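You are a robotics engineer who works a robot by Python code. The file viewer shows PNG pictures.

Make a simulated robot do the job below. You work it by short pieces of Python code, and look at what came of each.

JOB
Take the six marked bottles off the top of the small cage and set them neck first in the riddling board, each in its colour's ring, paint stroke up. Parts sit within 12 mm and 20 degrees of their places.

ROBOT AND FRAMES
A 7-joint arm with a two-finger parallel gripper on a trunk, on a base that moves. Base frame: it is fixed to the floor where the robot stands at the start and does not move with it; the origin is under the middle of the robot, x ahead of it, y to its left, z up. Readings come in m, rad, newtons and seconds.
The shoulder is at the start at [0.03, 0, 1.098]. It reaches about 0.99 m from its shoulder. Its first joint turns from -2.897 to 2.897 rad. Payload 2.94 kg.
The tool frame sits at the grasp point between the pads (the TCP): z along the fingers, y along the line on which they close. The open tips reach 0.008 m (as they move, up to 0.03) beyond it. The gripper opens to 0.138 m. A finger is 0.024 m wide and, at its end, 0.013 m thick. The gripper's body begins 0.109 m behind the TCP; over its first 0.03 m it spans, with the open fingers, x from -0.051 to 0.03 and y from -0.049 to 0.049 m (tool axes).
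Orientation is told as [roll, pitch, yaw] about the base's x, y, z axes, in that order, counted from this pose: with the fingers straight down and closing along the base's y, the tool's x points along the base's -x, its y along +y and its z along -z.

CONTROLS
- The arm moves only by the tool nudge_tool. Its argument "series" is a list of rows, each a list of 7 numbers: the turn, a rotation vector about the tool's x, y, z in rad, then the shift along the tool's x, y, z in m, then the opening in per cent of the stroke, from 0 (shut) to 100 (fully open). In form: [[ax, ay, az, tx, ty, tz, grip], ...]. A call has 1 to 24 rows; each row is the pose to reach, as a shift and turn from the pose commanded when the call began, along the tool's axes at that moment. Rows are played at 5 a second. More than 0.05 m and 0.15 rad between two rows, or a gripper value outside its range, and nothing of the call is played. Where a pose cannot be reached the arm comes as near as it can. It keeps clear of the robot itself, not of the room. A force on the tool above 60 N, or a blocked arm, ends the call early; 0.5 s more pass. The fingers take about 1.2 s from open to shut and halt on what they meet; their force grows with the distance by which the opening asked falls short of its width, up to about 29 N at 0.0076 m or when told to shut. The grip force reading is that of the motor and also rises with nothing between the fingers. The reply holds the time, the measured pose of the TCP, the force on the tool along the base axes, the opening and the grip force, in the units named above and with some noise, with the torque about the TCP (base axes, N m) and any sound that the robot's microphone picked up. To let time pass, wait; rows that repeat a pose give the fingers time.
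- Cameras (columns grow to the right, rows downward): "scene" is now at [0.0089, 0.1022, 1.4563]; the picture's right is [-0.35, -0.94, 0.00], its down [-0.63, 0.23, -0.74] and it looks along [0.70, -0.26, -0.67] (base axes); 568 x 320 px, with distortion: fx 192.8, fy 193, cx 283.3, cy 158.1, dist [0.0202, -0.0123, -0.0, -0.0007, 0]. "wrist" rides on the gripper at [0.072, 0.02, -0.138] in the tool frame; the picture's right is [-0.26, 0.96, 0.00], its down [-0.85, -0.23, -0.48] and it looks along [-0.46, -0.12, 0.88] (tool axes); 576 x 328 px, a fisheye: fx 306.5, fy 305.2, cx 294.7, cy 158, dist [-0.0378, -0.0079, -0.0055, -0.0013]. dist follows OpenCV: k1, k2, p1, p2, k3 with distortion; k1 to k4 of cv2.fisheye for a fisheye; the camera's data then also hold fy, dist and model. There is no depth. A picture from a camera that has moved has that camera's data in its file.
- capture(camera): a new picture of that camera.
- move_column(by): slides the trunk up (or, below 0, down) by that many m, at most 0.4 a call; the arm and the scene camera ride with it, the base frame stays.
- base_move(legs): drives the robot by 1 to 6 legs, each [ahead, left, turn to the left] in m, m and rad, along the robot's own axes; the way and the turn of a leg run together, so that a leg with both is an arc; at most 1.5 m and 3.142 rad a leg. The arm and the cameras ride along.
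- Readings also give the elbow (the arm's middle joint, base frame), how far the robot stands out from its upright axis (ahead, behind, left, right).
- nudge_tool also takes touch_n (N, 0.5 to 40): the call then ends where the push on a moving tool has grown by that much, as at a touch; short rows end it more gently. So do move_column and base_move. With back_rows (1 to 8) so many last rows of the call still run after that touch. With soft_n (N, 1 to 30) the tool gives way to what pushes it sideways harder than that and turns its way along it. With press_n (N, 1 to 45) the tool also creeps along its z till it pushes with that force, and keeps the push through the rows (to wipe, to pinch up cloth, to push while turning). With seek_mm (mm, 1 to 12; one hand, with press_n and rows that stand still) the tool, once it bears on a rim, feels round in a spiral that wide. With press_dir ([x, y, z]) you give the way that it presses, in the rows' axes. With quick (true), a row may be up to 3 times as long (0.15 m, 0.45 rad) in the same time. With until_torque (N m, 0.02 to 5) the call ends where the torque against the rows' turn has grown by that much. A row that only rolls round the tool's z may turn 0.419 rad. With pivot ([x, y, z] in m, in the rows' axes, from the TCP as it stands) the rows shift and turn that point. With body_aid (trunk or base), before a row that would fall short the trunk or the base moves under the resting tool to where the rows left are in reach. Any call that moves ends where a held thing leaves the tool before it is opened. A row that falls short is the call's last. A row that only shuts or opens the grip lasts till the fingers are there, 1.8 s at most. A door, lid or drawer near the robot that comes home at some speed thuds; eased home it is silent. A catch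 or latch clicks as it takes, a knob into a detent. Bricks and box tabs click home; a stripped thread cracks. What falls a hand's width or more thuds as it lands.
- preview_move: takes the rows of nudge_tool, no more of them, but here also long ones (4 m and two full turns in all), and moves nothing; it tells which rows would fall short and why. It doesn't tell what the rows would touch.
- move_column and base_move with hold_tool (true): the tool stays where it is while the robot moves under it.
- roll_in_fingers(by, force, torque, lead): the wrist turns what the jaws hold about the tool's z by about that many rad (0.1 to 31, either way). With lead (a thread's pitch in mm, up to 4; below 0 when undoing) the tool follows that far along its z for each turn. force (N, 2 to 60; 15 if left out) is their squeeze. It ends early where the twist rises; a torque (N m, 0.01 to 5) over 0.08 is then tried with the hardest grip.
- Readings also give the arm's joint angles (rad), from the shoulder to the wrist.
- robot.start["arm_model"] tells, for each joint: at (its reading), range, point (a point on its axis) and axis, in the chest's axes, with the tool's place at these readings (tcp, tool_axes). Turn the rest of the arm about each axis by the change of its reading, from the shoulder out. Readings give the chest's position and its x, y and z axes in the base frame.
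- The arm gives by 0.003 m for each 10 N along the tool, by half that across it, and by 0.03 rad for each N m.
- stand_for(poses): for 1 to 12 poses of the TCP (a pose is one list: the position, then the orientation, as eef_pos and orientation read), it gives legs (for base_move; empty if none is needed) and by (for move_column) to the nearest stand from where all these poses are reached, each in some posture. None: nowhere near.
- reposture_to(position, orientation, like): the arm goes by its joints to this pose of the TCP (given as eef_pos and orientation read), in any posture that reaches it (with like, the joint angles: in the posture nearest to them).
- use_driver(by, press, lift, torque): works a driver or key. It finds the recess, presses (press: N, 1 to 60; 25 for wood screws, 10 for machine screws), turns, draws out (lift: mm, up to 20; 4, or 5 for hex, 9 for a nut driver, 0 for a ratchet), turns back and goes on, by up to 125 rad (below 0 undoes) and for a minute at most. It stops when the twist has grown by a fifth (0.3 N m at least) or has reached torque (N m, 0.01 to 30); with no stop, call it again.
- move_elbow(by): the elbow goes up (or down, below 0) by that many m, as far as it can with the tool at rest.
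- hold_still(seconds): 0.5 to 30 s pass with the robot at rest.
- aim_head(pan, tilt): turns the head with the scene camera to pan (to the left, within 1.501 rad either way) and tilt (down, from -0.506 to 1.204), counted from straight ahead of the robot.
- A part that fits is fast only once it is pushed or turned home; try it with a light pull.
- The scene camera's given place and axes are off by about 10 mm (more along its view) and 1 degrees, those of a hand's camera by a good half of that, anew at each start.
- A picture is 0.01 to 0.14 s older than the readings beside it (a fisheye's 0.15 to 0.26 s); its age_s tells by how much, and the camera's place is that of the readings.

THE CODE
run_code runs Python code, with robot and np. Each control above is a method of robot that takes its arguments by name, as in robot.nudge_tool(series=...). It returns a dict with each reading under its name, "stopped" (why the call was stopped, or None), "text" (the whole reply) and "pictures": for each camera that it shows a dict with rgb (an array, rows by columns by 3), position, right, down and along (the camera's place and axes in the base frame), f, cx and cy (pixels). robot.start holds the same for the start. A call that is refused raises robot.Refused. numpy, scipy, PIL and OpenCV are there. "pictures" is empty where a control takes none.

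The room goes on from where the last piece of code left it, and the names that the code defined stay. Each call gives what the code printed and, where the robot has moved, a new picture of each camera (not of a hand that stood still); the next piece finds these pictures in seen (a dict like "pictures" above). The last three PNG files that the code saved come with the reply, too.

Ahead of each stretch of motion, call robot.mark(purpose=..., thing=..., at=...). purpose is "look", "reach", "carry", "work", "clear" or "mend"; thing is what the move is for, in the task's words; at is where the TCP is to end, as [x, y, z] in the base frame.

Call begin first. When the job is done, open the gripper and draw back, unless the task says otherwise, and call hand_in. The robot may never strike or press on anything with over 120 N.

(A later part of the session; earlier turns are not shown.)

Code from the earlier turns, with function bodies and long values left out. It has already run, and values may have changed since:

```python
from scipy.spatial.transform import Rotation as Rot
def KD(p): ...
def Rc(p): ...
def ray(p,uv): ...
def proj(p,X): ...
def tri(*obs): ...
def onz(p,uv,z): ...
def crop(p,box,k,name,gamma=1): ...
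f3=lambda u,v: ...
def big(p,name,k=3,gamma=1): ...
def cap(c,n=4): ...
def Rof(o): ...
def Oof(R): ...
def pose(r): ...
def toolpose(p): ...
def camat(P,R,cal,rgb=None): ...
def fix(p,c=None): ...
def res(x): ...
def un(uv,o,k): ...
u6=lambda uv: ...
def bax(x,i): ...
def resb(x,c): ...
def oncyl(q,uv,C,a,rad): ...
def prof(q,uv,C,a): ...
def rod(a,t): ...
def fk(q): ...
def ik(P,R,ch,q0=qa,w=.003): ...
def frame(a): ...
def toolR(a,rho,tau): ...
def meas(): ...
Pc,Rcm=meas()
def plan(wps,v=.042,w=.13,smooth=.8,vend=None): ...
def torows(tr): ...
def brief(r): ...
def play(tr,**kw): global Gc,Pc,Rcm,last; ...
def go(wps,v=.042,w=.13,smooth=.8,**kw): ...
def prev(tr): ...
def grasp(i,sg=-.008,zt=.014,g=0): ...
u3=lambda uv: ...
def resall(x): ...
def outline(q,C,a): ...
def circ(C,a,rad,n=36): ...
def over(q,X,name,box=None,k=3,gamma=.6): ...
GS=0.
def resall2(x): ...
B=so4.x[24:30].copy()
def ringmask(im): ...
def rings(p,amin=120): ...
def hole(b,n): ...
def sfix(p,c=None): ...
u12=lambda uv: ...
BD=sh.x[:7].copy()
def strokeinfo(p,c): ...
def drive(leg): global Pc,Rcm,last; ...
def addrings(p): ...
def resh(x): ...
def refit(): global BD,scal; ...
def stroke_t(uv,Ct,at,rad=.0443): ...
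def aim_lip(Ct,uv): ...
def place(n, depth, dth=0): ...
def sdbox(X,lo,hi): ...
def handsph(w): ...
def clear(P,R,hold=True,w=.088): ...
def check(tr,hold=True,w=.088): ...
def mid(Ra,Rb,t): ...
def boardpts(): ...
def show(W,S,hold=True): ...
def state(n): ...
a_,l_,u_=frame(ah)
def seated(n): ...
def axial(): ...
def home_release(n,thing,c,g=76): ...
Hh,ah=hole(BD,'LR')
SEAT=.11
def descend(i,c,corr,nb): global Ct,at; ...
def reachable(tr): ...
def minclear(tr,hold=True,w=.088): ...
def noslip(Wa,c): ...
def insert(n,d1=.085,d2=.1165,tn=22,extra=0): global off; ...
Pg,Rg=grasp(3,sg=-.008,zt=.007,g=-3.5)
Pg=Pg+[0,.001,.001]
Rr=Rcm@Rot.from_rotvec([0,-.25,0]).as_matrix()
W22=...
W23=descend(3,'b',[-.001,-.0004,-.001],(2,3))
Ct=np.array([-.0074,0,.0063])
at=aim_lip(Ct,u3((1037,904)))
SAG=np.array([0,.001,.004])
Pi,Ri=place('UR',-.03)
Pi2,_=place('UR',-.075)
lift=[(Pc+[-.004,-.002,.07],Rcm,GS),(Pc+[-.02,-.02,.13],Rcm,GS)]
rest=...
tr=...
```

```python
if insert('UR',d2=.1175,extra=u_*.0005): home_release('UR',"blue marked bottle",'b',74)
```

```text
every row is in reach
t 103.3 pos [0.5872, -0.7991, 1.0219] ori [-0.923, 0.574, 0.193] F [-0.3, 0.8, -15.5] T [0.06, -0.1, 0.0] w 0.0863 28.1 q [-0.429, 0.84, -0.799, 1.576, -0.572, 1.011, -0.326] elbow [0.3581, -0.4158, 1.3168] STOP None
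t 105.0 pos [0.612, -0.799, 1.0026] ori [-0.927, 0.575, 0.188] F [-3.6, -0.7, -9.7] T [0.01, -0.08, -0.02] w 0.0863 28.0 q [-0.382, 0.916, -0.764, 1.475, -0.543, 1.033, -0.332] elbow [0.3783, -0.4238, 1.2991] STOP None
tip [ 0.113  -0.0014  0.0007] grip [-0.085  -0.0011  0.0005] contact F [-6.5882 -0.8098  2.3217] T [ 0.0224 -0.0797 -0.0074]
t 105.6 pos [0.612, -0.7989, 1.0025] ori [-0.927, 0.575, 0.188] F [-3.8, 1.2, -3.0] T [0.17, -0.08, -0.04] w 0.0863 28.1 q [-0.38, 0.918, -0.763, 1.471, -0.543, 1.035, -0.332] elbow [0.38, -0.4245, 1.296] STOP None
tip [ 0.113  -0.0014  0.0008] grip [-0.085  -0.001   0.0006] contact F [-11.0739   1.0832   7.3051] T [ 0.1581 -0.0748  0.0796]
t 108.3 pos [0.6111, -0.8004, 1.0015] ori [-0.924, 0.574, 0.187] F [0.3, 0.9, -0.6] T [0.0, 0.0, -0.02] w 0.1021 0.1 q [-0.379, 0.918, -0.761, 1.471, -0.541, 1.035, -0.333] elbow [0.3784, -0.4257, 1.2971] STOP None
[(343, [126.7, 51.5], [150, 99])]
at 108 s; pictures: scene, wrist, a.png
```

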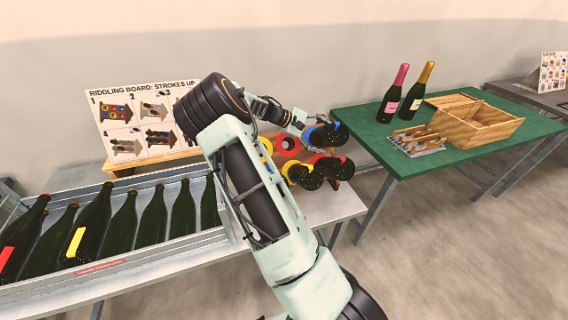

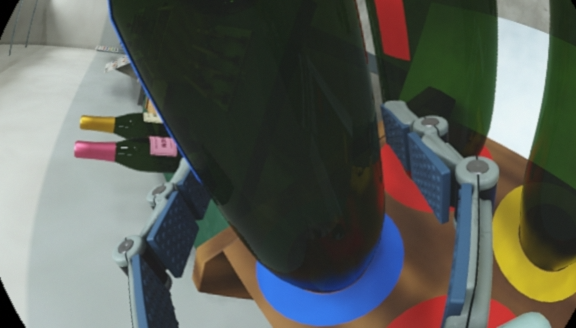

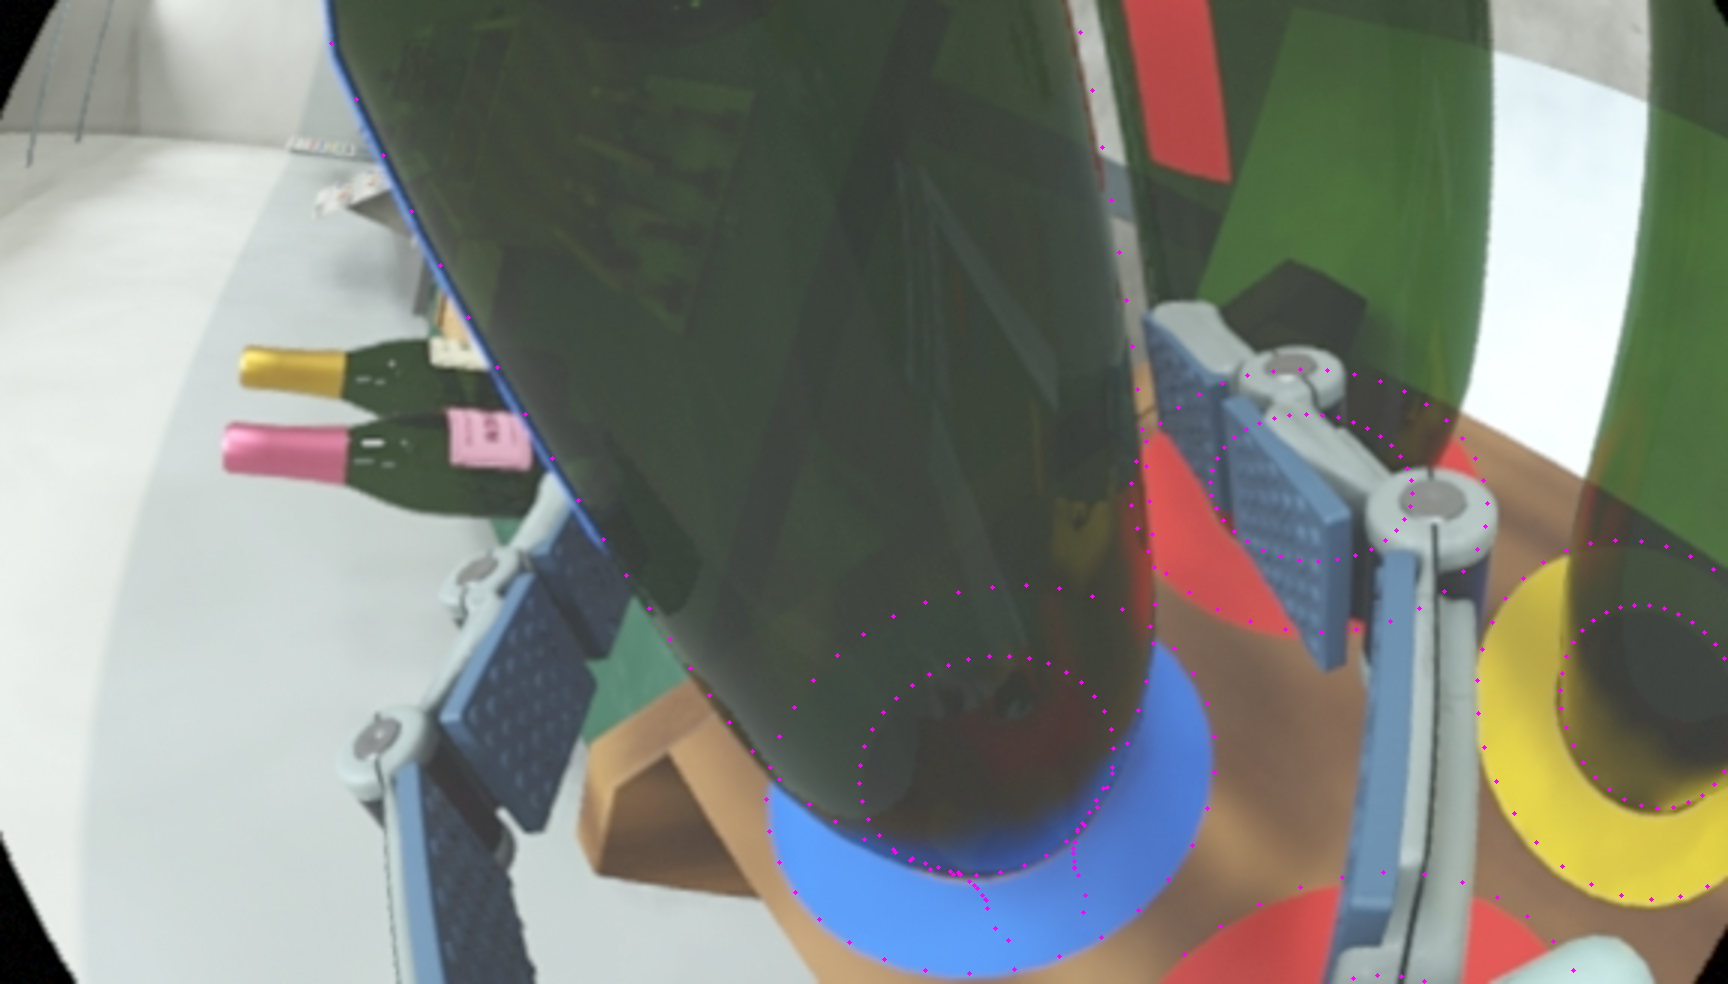

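```python
SEAT=.112;TAU=16
for ch in([.06,-.25,1.098],[.06,-.28,1.098],[.06,-.31,1.098],[.09,-.30,1.098]):
    ch=np.array(ch);out=[]
    for i in(0,2):
        P_,R_=grasp(i,zt=.007)
        for dz in(0,.12):
            q,e=ik(P_+[0,0,dz],R_,ch);out.append(f"b{i}:{e:.3f}/{q[3]:.2f}")
    for h,t in[('UM',38),('UL',11)]:
        Hh,ah=hole(BD,h);R_=toolR(ah,t,TAU)
        for d in(0,.1):
            q,e=ik(Hh-ah*.08-R_[:,2]*d,R_,ch);out.append(f"{h}:{e:.3f}/{q[3]:.2f}/{q[5]:.2f}")
    print(ch,*out)
```

```text
[ 0.06  -0.25   1.098] b0:0.000/0.92 b0:0.000/0.80 b2:0.000/1.70 b2:0.000/1.62 UM:0.000/0.84/1.39 UM:0.000/0.62/1.62 UL:0.001/0.46/1.86 UL:0.039/0.31/1.96
[ 0.06  -0.28   1.098] b0:0.000/0.71 b0:0.000/0.54 b2:0.000/1.62 b2:0.000/1.55 UM:0.000/0.94/1.39 UM:0.000/0.72/1.62 UL:0.000/0.62/1.80 UL:0.033/0.36/1.96
[ 0.06  -0.31   1.098] b0:0.001/0.31 b0:0.010/0.21 b2:0.000/1.54 b2:0.000/1.46 UM:0.000/1.01/1.39 UM:0.000/0.79/1.62 UL:0.000/0.73/1.77 UL:0.028/0.41/1.96
[ 0.09  -0.3    1.098] b0:0.000/0.73 b0:0.000/0.57 b2:0.000/1.67 b2:0.000/1.59 UM:0.000/1.17/1.32 UM:0.000/1.00/1.54 UL:0.000/0.95/1.67 UL:0.011/0.48/1.96
at 108 s; pictures: none, as the robot has not moved
```

```python
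Pg,Rg=grasp(0,sg=-.008,zt=.005,g=0);Pg=Pg+[0,0,.001]
tr=plan([(Pc-Rcm[:,2]*.11,Rcm,74),(np.array([.58,-.57,1.10]),mid(Rcm,Rg,.4),72),(np.array([.54,-.25,1.08]),mid(Rcm,Rg,.95),72),(np.array([.535,.02,1.02]),Rg,72)],v=.046,w=.13);check(tr,False,.102)
robot.mark(purpose="reach",thing="red marked bottle",at=list(map(float,Pg)))
if len(tr)<=24 and minclear(tr[2:],False,.102)>.02 and reachable(tr):
    play(tr)
    if not last['stopped']:
        drive([.02,.225,0])
    tr=plan([(Pg-Rg[:,2]*.12,Rg,72),(Pg-Rg[:,2]*.07,Rg,72)],v=.035);check(tr,False,.1)
    if not last['stopped'] and reachable(tr+[(Pg,Rg,72)]):
        play(tr)
        W25=cap('wrist');q=fix(W25);over(q,np.concatenate([outline(q,*bax(B,i)) for i in (0,2)]),'a.png');print(meas()[0]-Pc,np.array(last['eef_pos'])-Pc)
        P3,R3=toolpose(W25);print((bax(B,0)[0]-P3)@R3,R3.T@bax(B,0)[1])
```

```text
22 rows {'hboard': (0.062, 0), 'hcheek': (0.063, 0), 'hLM': (0.057, 0), 'hLR': (0.033, 0), 'hUR': (0.006, 0)}
every row is in reach
t 113.3 pos [0.5345, 0.0178, 1.0158] ori [-0.005, -0.281, -0.03] F [0.1, -0.2, -0.5] T [0.02, 0.0, 0.01] w 0.099 0.2 q [-1.141, 0.92, -0.431, 0.836, 0.119, 1.264, 0.902] elbow [0.2283, -0.2431, 1.2878] STOP None
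t 115.9 pos [0.5598, 0.2394, 1.0152] ori [-0.004, -0.28, -0.032] F [0.0, 0.1, -0.3] T [-0.02, -0.01, 0.0] w 0.099 0.1 q [-1.141, 0.922, -0.431, 0.834, 0.119, 1.264, 0.902] elbow [0.2519, -0.0225, 1.2889] STOP None
[0.0832, -0.2913, -0.009]
5 rows {'hcageL': (0.018, 3), 'hc': (0.029, 4)}
every row is in reach
t 117.2 pos [0.5814, 0.2546, 0.917] ori [-0.004, -0.28, -0.032] F [0.8, 0.0, -0.9] T [-0.04, -0.02, 0.02] w 0.099 0.0 q [-1.1, 1.093, -0.4, 0.78, 0.134, 1.143, 0.922] elbow [0.2765, -0.0003, 1.2356] STOP None
[ 0.0027 -0.0001 -0.0042] [ 0.0024 -0.0007 -0.0036]
[-0.0058  0.0003  0.0734] [-0.9606  0.0039  0.278 ]
at 117 s; pictures: scene, wrist, a.png
```

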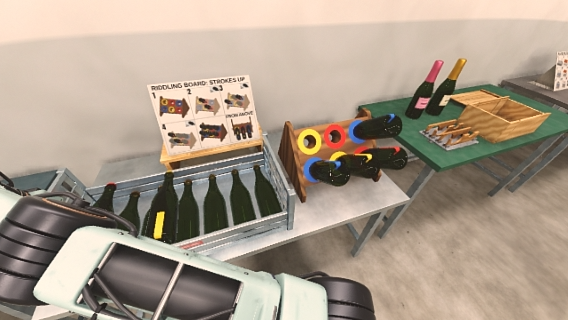

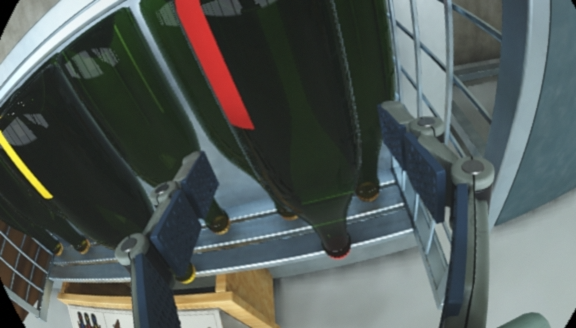

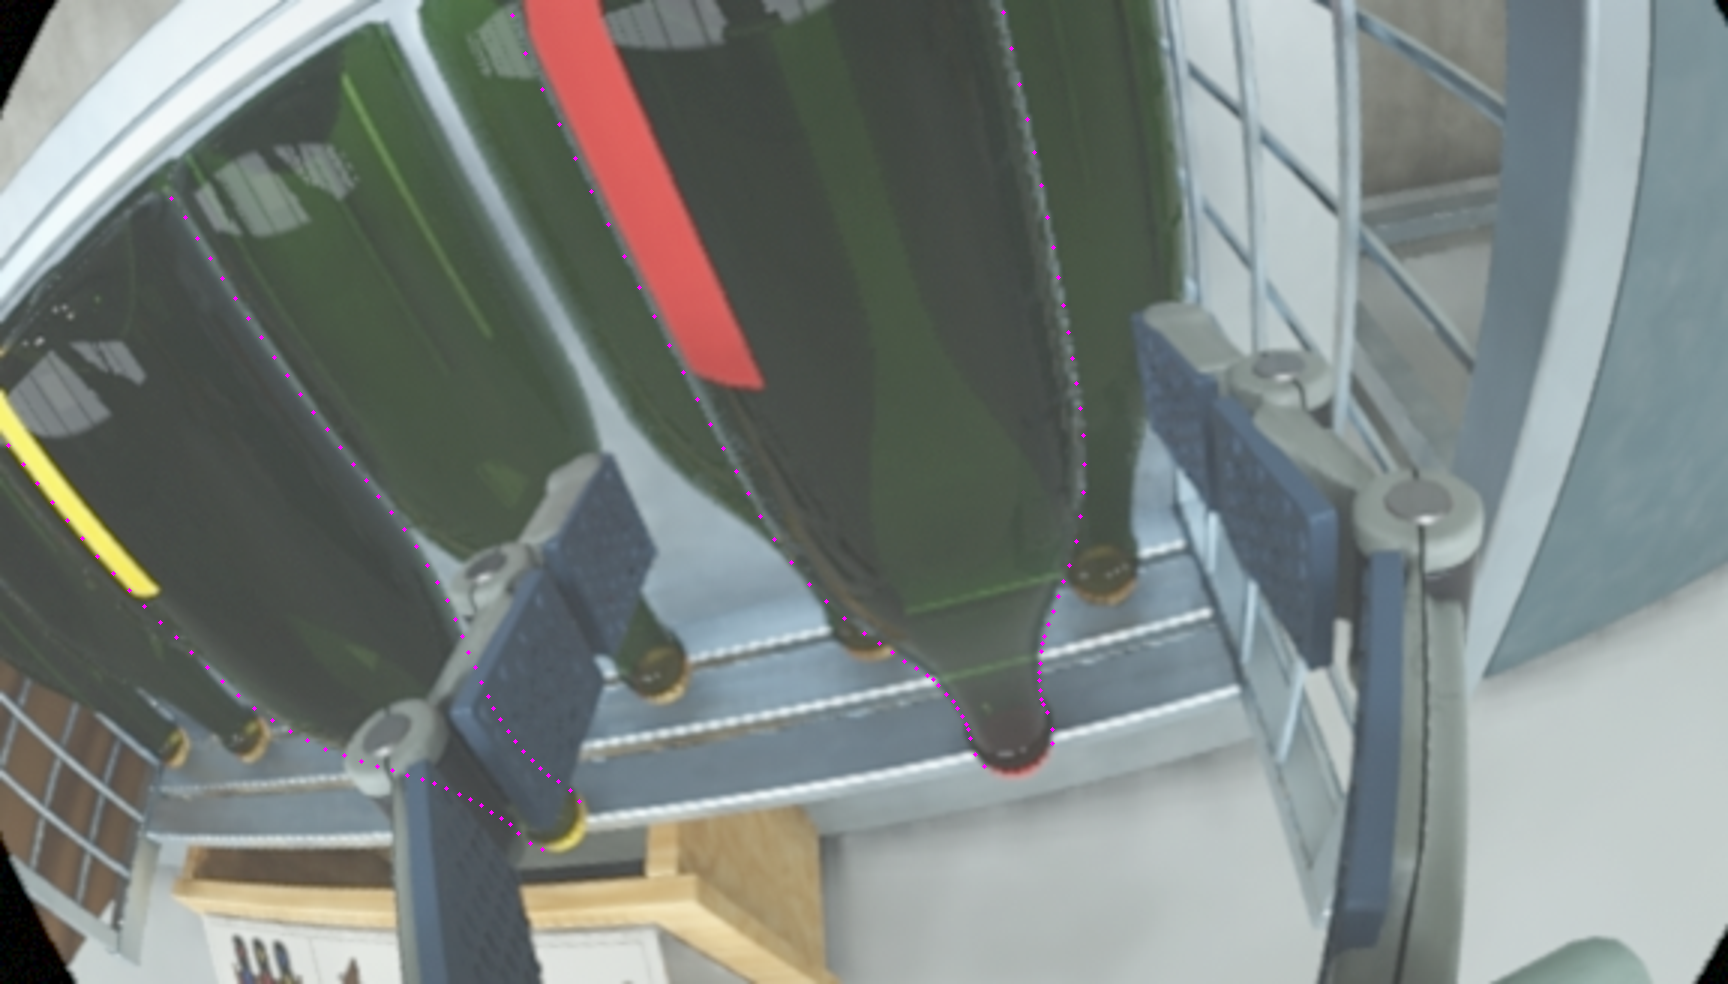

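```python
W26=descend(0,'r',[-.002,0,.0018],(0,2))
```

```text
t 120.5 pos [0.5973, 0.2533, 0.8523] ori [-0.002, -0.28, -0.032] F [0.6, 0.1, 0.6] T [-0.03, 0.0, 0.01] w 0.099 0.1 q [-1.066, 1.208, -0.382, 0.738, 0.14, 1.065, 0.925] elbow [0.2929, 0.0045, 1.1951] STOP None
t 121.5 pos [0.5974, 0.2532, 0.8522] ori [-0.004, -0.28, -0.032] F [1.0, -0.2, -0.5] T [-0.01, -0.01, -0.01] w 0.086 28.6 q [-1.066, 1.21, -0.382, 0.737, 0.14, 1.066, 0.925] elbow [0.2929, 0.0045, 1.1951] STOP None
[-0.0098 -0.0005  0.0069] [-0.961   0.0029  0.2766] [(5325, [155.8, 98.4], [230, 206])]
at 122 s; pictures: scene, wrist, a.png
```

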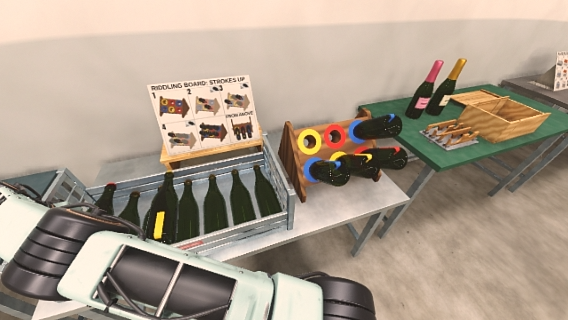

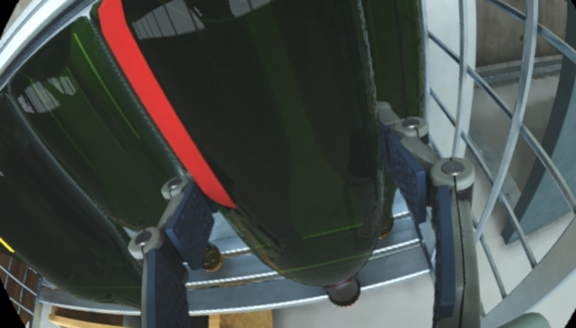

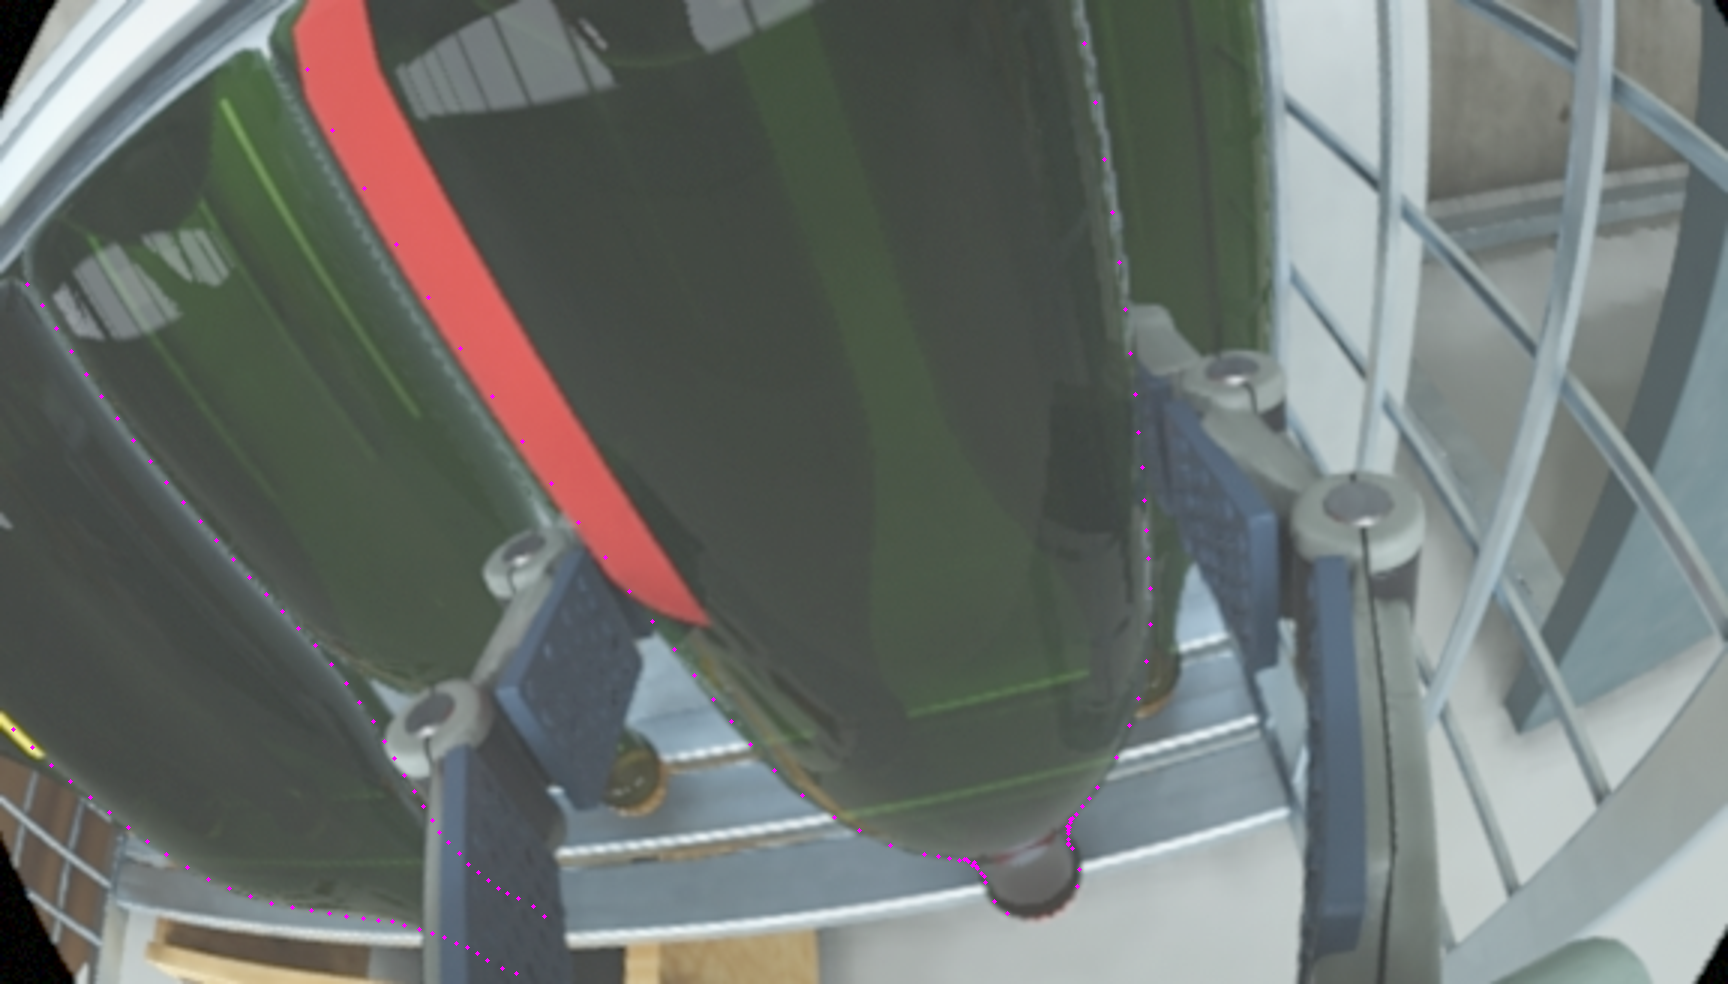

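```python
Ct=np.array([-.0095,0,.0066]);at=aim_lip(Ct,u3((1032,869)));print(at)
e=stroke_t(u3((714,628)),Ct,at);print(e,[oncyl(fix(W25),u3(uv),*bax(B,0),.0443) for uv in[(695,373),(766,390)]]);th=e[1]-13.2;incage=[2];print(th)
SAG=np.array([0,0,.005])
Pi,Ri=place('UM',-.03);Pi2,_=place('UM',-.075);print(Pi,Oof(Ri))
lift=[(Pc+[-.004,0,.09],Rcm,GS),(Pc+[-.02,-.035,.15],Rcm,GS),(Pc+[-.035,-.11,.185],Rcm,GS)]
rest=[(np.array([.53,-.2,1.11]),Rcm,GS),(np.array([.485,-.45,1.145]),mid(Rcm,Ri,.35),GS),(Pi2+SAG+[0,.004,0],Ri,GS),(Pi+SAG,Ri,GS)]
tr=plan(lift+rest,v=.04,w=.115);check(tr[4:]);check([(*place('UM',.115),GS)],False,.104)
if minclear(tr[5:])>.018 and reachable(tr+[(*place('UM',.118),GS)]):
    robot.mark(purpose="carry",thing="red marked bottle",at=list(map(float,place('UM',SEAT)[0])))
    go(lift,v=.036)
    tr=plan(rest,v=.043,w=.125);check(tr)
    if noslip(W26,'r') and len(tr)<=24:
        play(tr)
        W27=cap('wrist');S27=cap('scene');print(strokeinfo(W27,'r'));show(W27,S27);state('UM')
```

```text
[-0.9576  0.0015  0.288 ]
(-0.031400074701121244, -25.819504178897596) [(np.float64(-0.0322), np.float64(-48.6)), (np.float64(-0.0315), np.float64(-24.4))]
-39.01950417889759
[ 0.5031 -0.6706  1.0956] [-0.5703  0.4557  0.1715]
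26 rows {'hLM': (0.052, 25), 'hUR': (0.041, 25), 'bboard': (0.026, 25), 'bcheek': (0.062, 19), 'bLL': (0.069, 21), 'bLM': (0.043, 25), 'bUR': (0.039, 25)}
1 rows {'hLL': (0.064, 0), 'hLM': (0.035, 0), 'hUR': (0.025, 0)}
every row is in reach
t 124.5 pos [0.5623, 0.1449, 1.0365] ori [-0.006, -0.28, -0.032] F [-0.3, -0.8, -15.7] T [-0.01, -0.08, 0.02] w 0.086 28.6 q [-1.148, 0.648, -0.461, 1.271, 0.072, 1.084, 0.801] elbow [0.2254, -0.0797, 1.3686] STOP None
23 rows {'hLM': (0.052, 22), 'hUR': (0.041, 22), 'bboard': (0.026, 22), 'bcheek': (0.061, 16), 'bLL': (0.069, 18), 'bLM': (0.043, 22), 'bUR': (0.039, 22)}
(5325, [155.8, 98.4], [230, 206]) (5308, [156.1, 98.7], [230, 206])
t 130.1 pos [0.5027, -0.6716, 1.1003] ori [-0.571, 0.457, 0.169] F [0.7, 0.5, -15.6] T [0.02, -0.07, 0.01] w 0.086 27.9 q [-0.244, 0.604, -0.99, 1.553, -0.232, 1.089, -0.829] elbow [0.3324, -0.2677, 1.3814] STOP None
[(5386, [156.7, 99.4], [231, 207])]
meas-cmd [ 0.0004 -0.0001  0.    ] [ 0.0017 -0.0021 -0.0026]
tip [-0.0329 -0.0002  0.0045] grip [-0.2309 -0.0001  0.0041] contact F [0.4619 0.5212 0.5148] T [ 0.0106 -0.0694  0.0218]
at 130 s; pictures: scene, wrist, a.png, b.png
```

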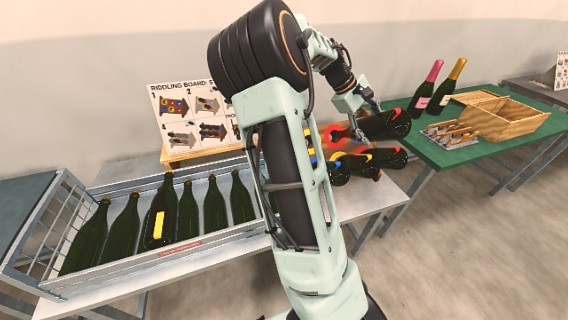

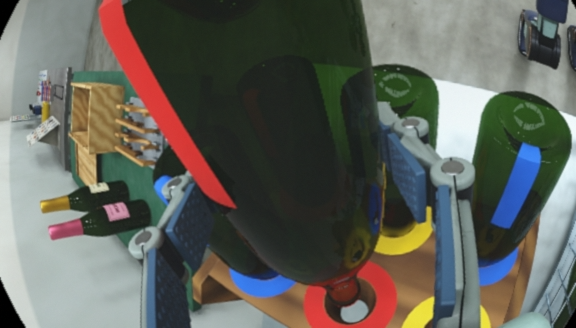

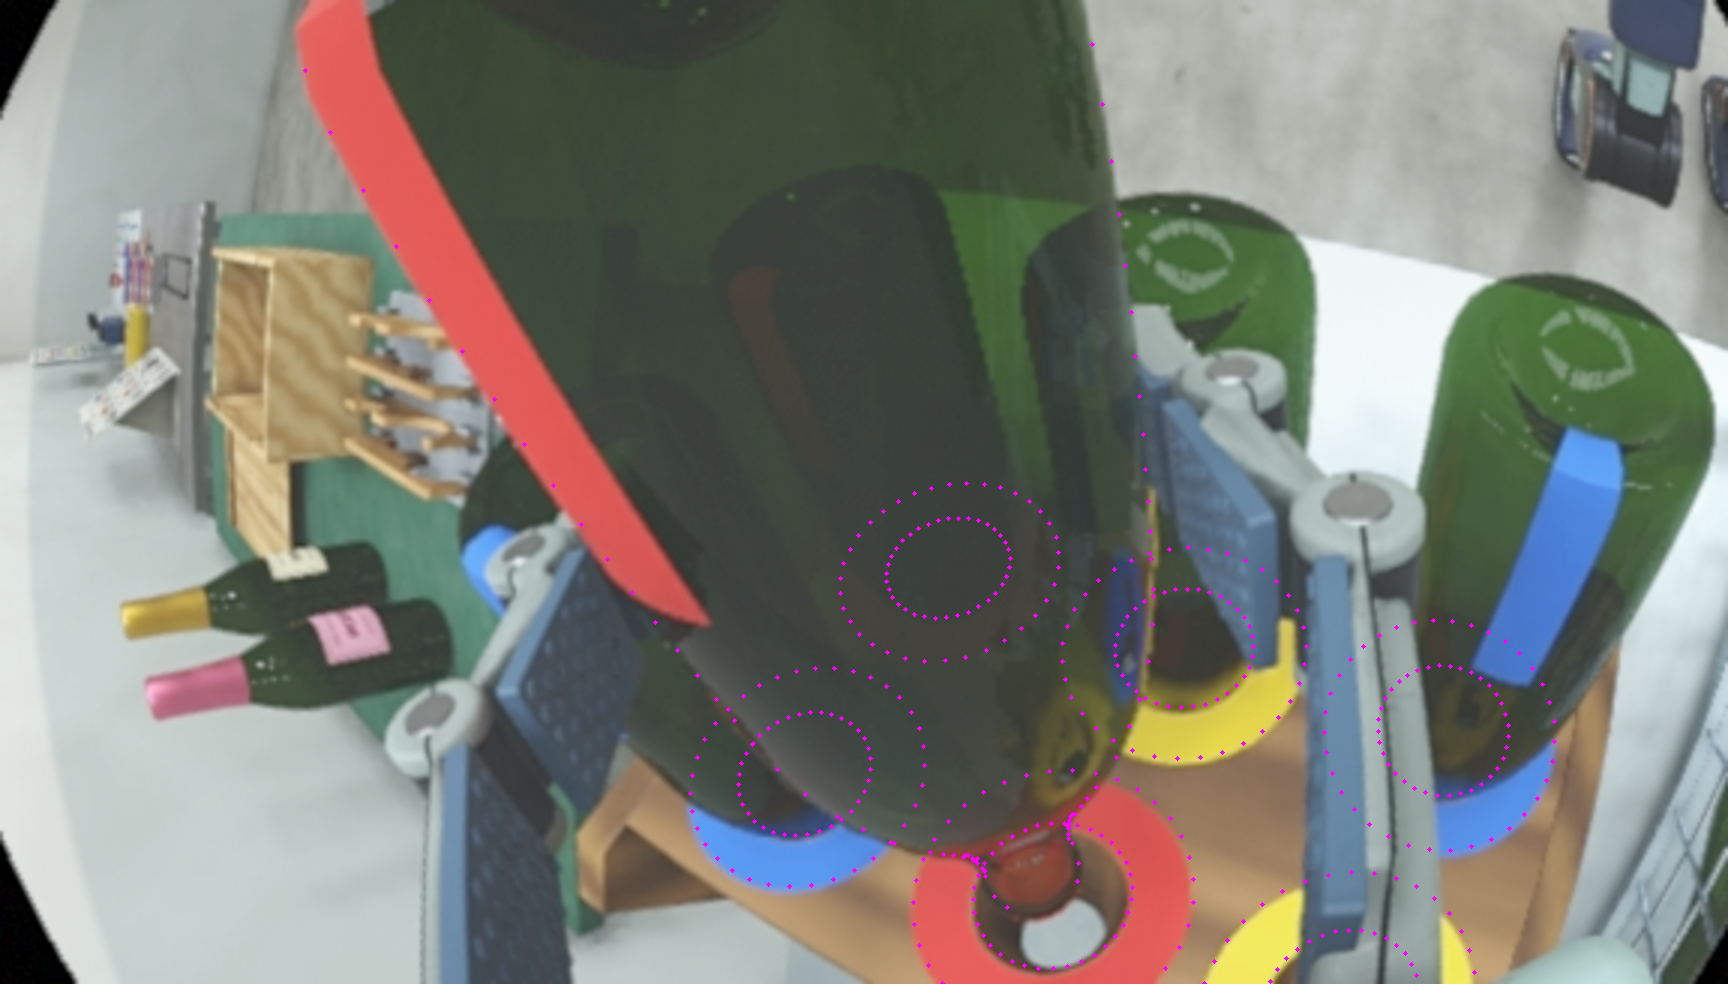

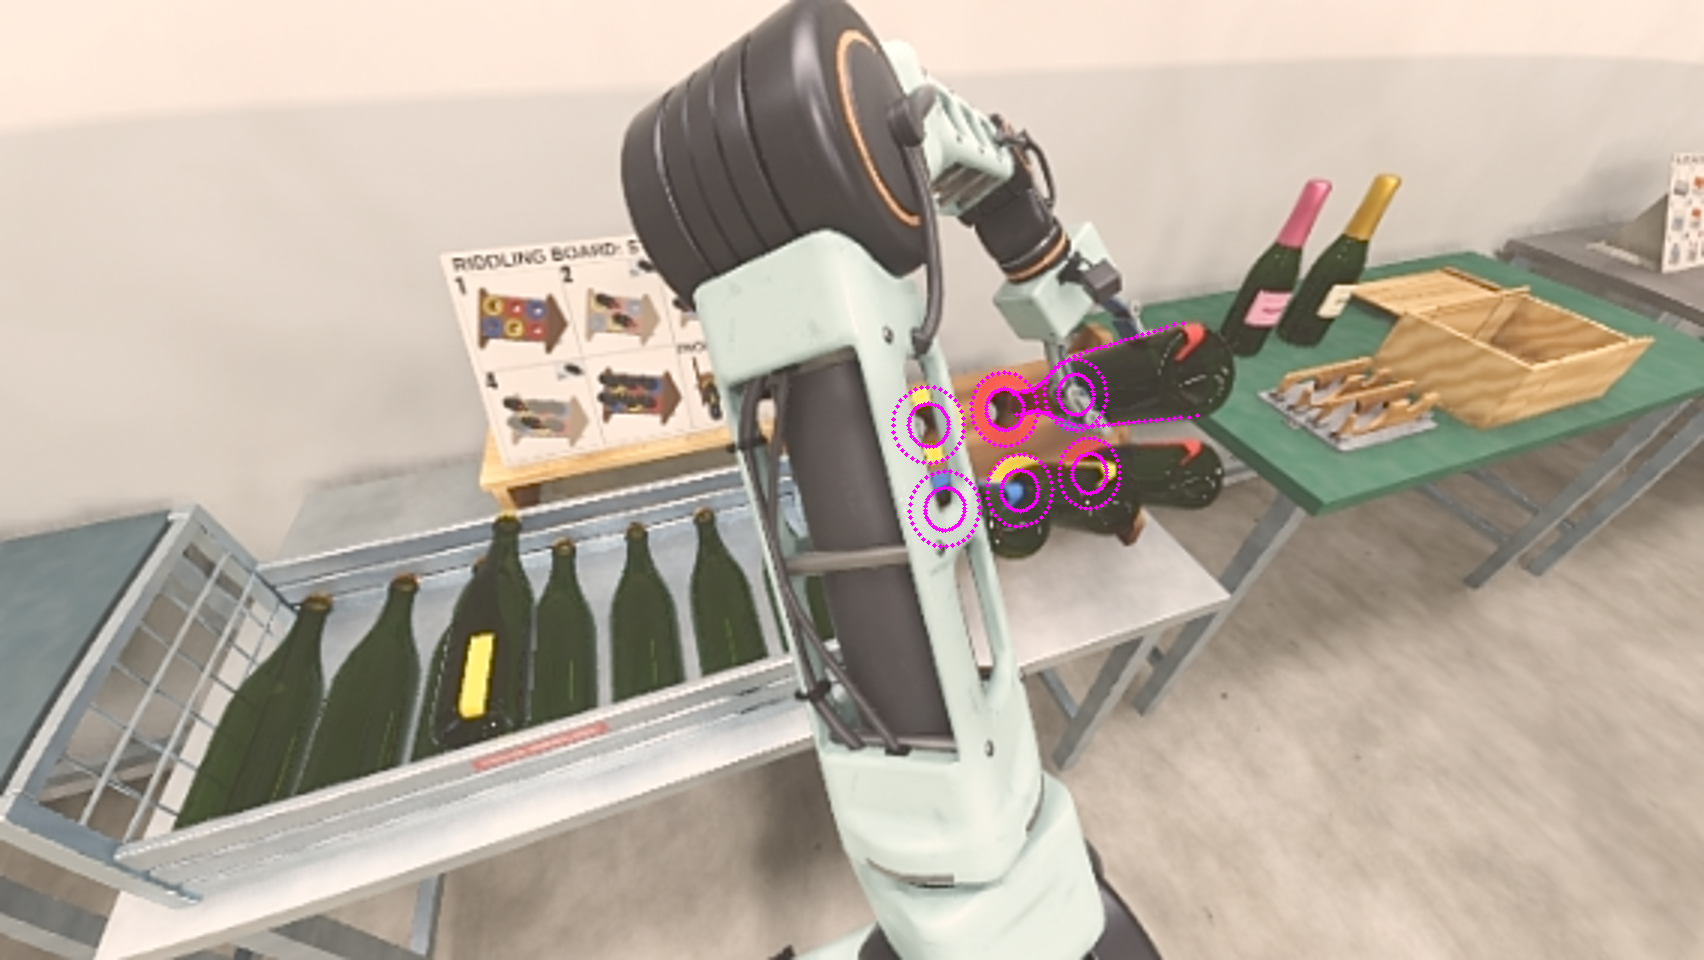

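```python
at=aim_lip(Ct,u3((1032,872)));print(at)
if insert('UM',d2=.119,extra=u_*.0008): home_release('UM',"red marked bottle",'r',74)
```

```text
[-0.9593  0.0005  0.2823]
every row is in reach
t 132.4 pos [0.5919, -0.6735, 1.0226] ori [-0.574, 0.459, 0.166] F [0.2, -0.8, -15.7] T [0.03, -0.05, 0.05] w 0.086 28.9 q [-0.112, 0.883, -0.869, 1.286, -0.094, 1.121, -0.778] elbow [0.4022, -0.2885, 1.309] STOP None
t 134.0 pos [0.6137, -0.6751, 1.0021] ori [-0.576, 0.462, 0.165] F [-4.2, -0.7, -11.2] T [0.02, -0.07, 0.1] w 0.086 28.2 q [-0.065, 0.963, -0.836, 1.171, -0.072, 1.162, -0.763] elbow [0.4215, -0.2978, 1.2825] STOP None
tip [ 0.114  -0.003   0.0003] grip [-0.084  -0.0014  0.0006] contact F [-6.0891 -0.8282  0.7853] T [-0.047  -0.0694  0.091 ]
t 134.5 pos [0.6137, -0.6752, 1.0021] ori [-0.576, 0.462, 0.165] F [-7.0, 1.1, -6.8] T [0.17, 0.03, 0.04] w 0.086 28.5 q [-0.063, 0.965, -0.834, 1.166, -0.072, 1.164, -0.763] elbow [0.4216, -0.3006, 1.2834] STOP None
tip [ 0.114  -0.003   0.0003] grip [-0.084  -0.0015  0.0006] contact F [-11.0977   0.8853   2.3402] T [0.1043 0.0352 0.1389]
t 137.0 pos [0.6137, -0.6755, 1.0018] ori [-0.572, 0.464, 0.166] F [0.5, -0.2, -0.3] T [0.02, 0.01, 0.0] w 0.1023 0.1 q [-0.058, 0.967, -0.831, 1.162, -0.072, 1.168, -0.766] elbow [0.4202, -0.3008, 1.2824] STOP None
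[(5474, [156.4, 98.6], [232, 207])]
at 137 s; pictures: scene, wrist, a.png
```

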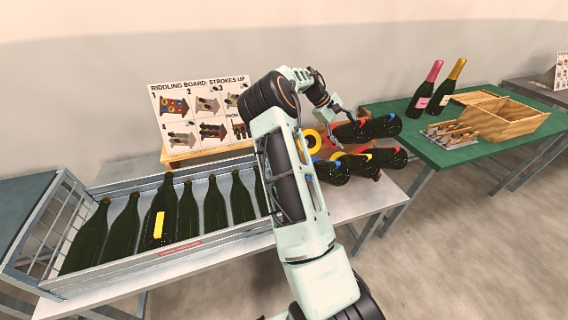

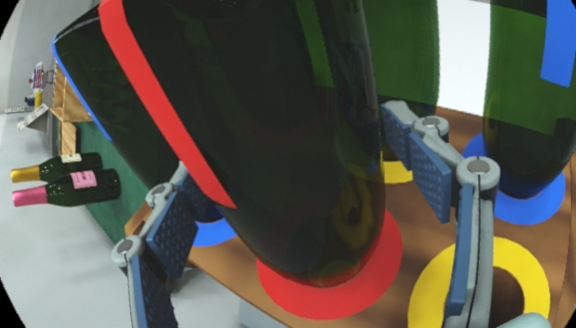

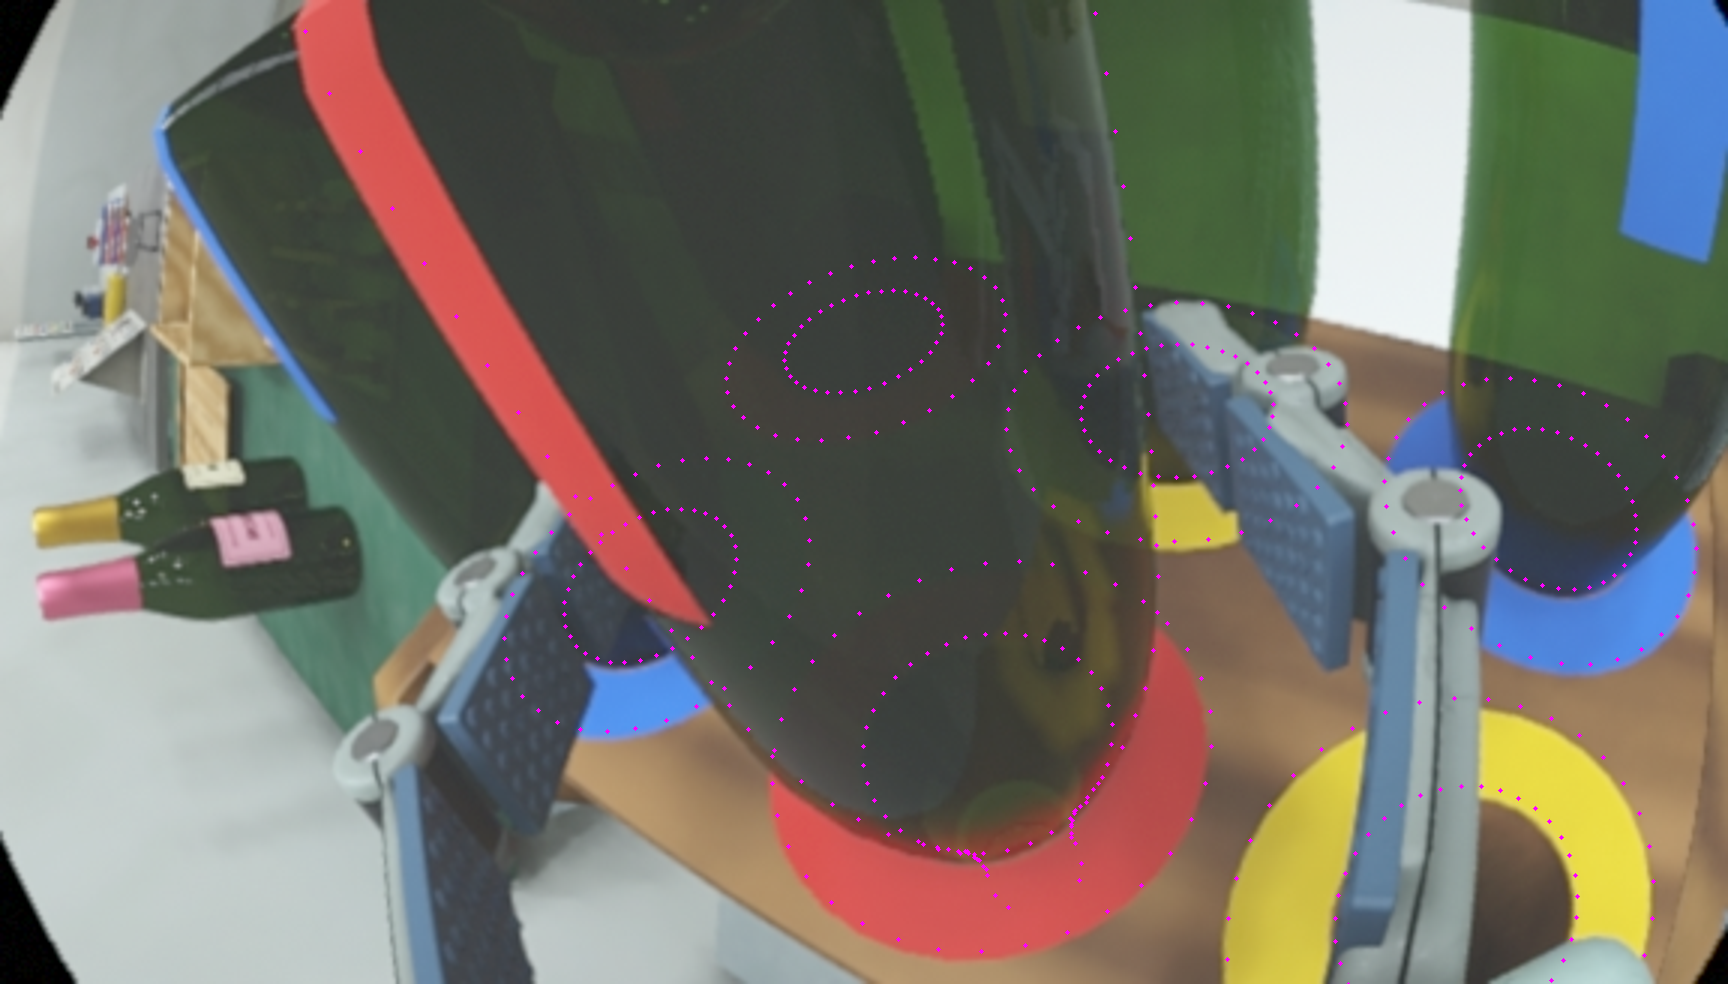

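```python
Pg,Rg=grasp(2,sg=-.008,zt=.006,g=2);Pg=Pg+[-.001,0,.002]
tr=plan([(Pc-Rcm[:,2]*.11,Rcm,74),(np.array([.60,-.46,1.11]),mid(Rcm,Rg,.45),72),(np.array([.56,-.07,1.03]),mid(Rcm,Rg,.98),72),(Pg-Rg[:,2]*.12,Rg,72),(Pg-Rg[:,2]*.066,Rg,72)],v=.046,w=.13);check(tr,False,.102)
robot.mark(purpose="reach",thing="yellow marked bottle",at=list(map(float,Pg)))
if len(tr)<=24 and minclear(tr[2:],False,.102)>.02 and reachable(tr):
    play(tr)
    W28=cap('wrist');q=fix(W28);over(q,outline(q,*bax(B,2)),'a.png');print(meas()[0]-Pc,np.array(last['eef_pos'])-Pc)
    P3,R3=toolpose(W28);print((bax(B,2)[0]-P3)@R3,R3.T@bax(B,2)[1])
```

```text
21 rows {'hLL': (0.069, 0), 'hLM': (0.051, 0), 'hUR': (0.04, 0), 'hUM': (0.007, 0), 'hc': (0.028, 20)}
every row is in reach
t 141.7 pos [0.5719, 0.0488, 0.9149] ori [-0.043, -0.283, -0.021] F [0.3, 0.5, -0.5] T [0.02, -0.01, -0.02] w 0.0997 0.0 q [-1.197, 0.693, -0.63, 1.658, 0.253, 0.719, 0.569] elbow [0.2203, -0.0654, 1.354] STOP None
[-0.0011  0.0008 -0.0028] [-0.0009 -0.0003 -0.0038]
[-0.0096 -0.0004  0.0741] [-0.9601  0.0021  0.2795]
at 142 s; pictures: scene, wrist, a.png
```

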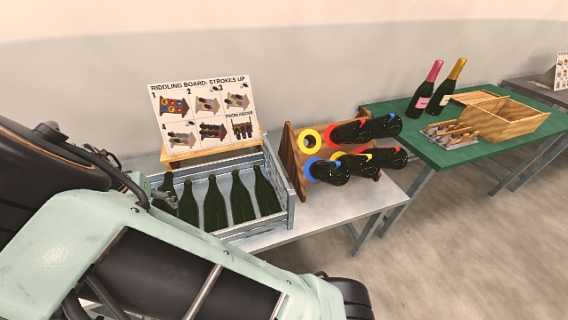

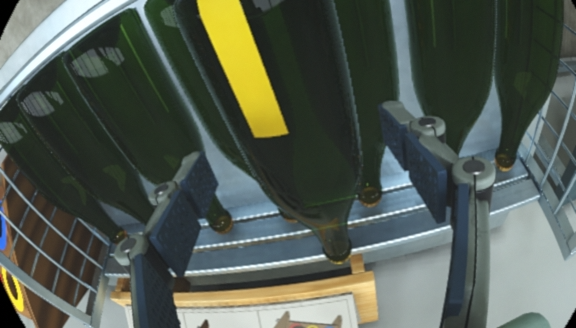

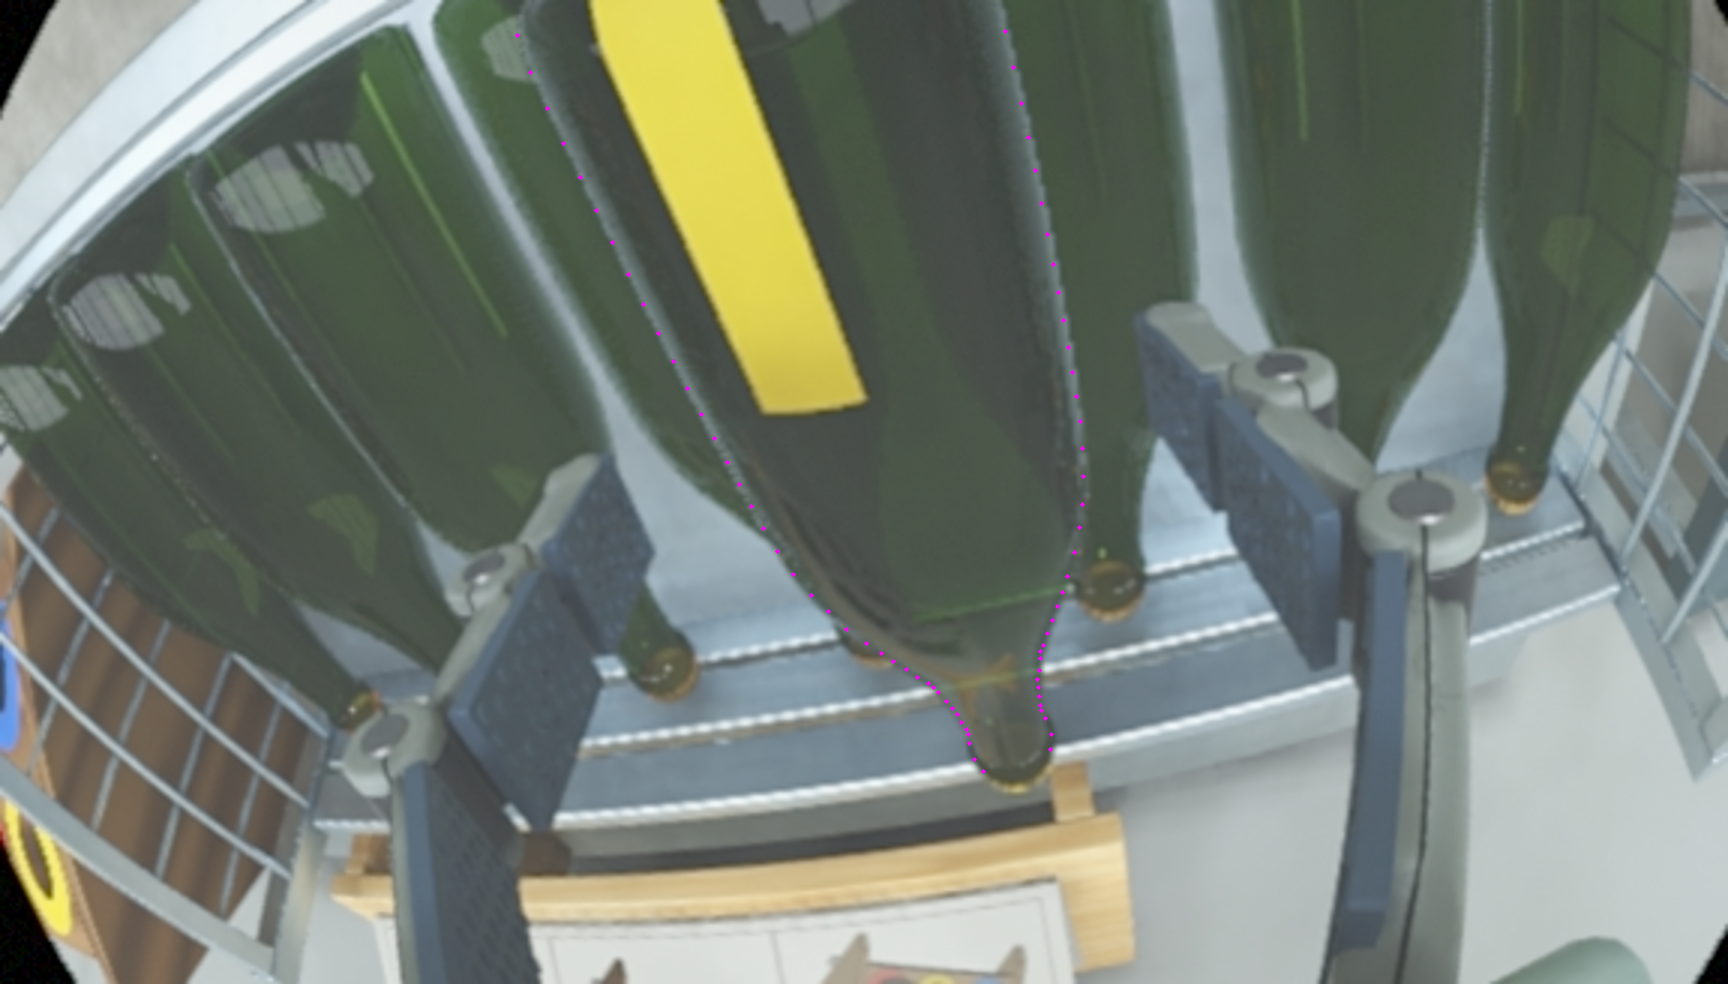

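```python
W29=descend(2,'y',[.001,-.0003,0],(2,))
```

```text
t 144.8 pos [0.5926, 0.045, 0.8512] ori [-0.043, -0.283, -0.021] F [-0.4, -0.1, 0.5] T [-0.03, -0.01, -0.06] w 0.0997 0.2 q [-1.107, 0.815, -0.557, 1.632, 0.302, 0.613, 0.529] elbow [0.2546, -0.0508, 1.3201] STOP None
t 145.9 pos [0.5921, 0.0459, 0.8519] ori [-0.039, -0.282, -0.019] F [-1.1, -0.2, 0.4] T [0.0, 0.0, -0.01] w 0.0867 28.5 q [-1.107, 0.817, -0.555, 1.63, 0.302, 0.613, 0.531] elbow [0.253, -0.0466, 1.3218] STOP None
[-0.0069  0.0004  0.0079] [-0.9602  0.0019  0.2791] [(14040, [200.3, 96.8], [243, 207])]
at 146 s; pictures: scene, wrist, a.png
```

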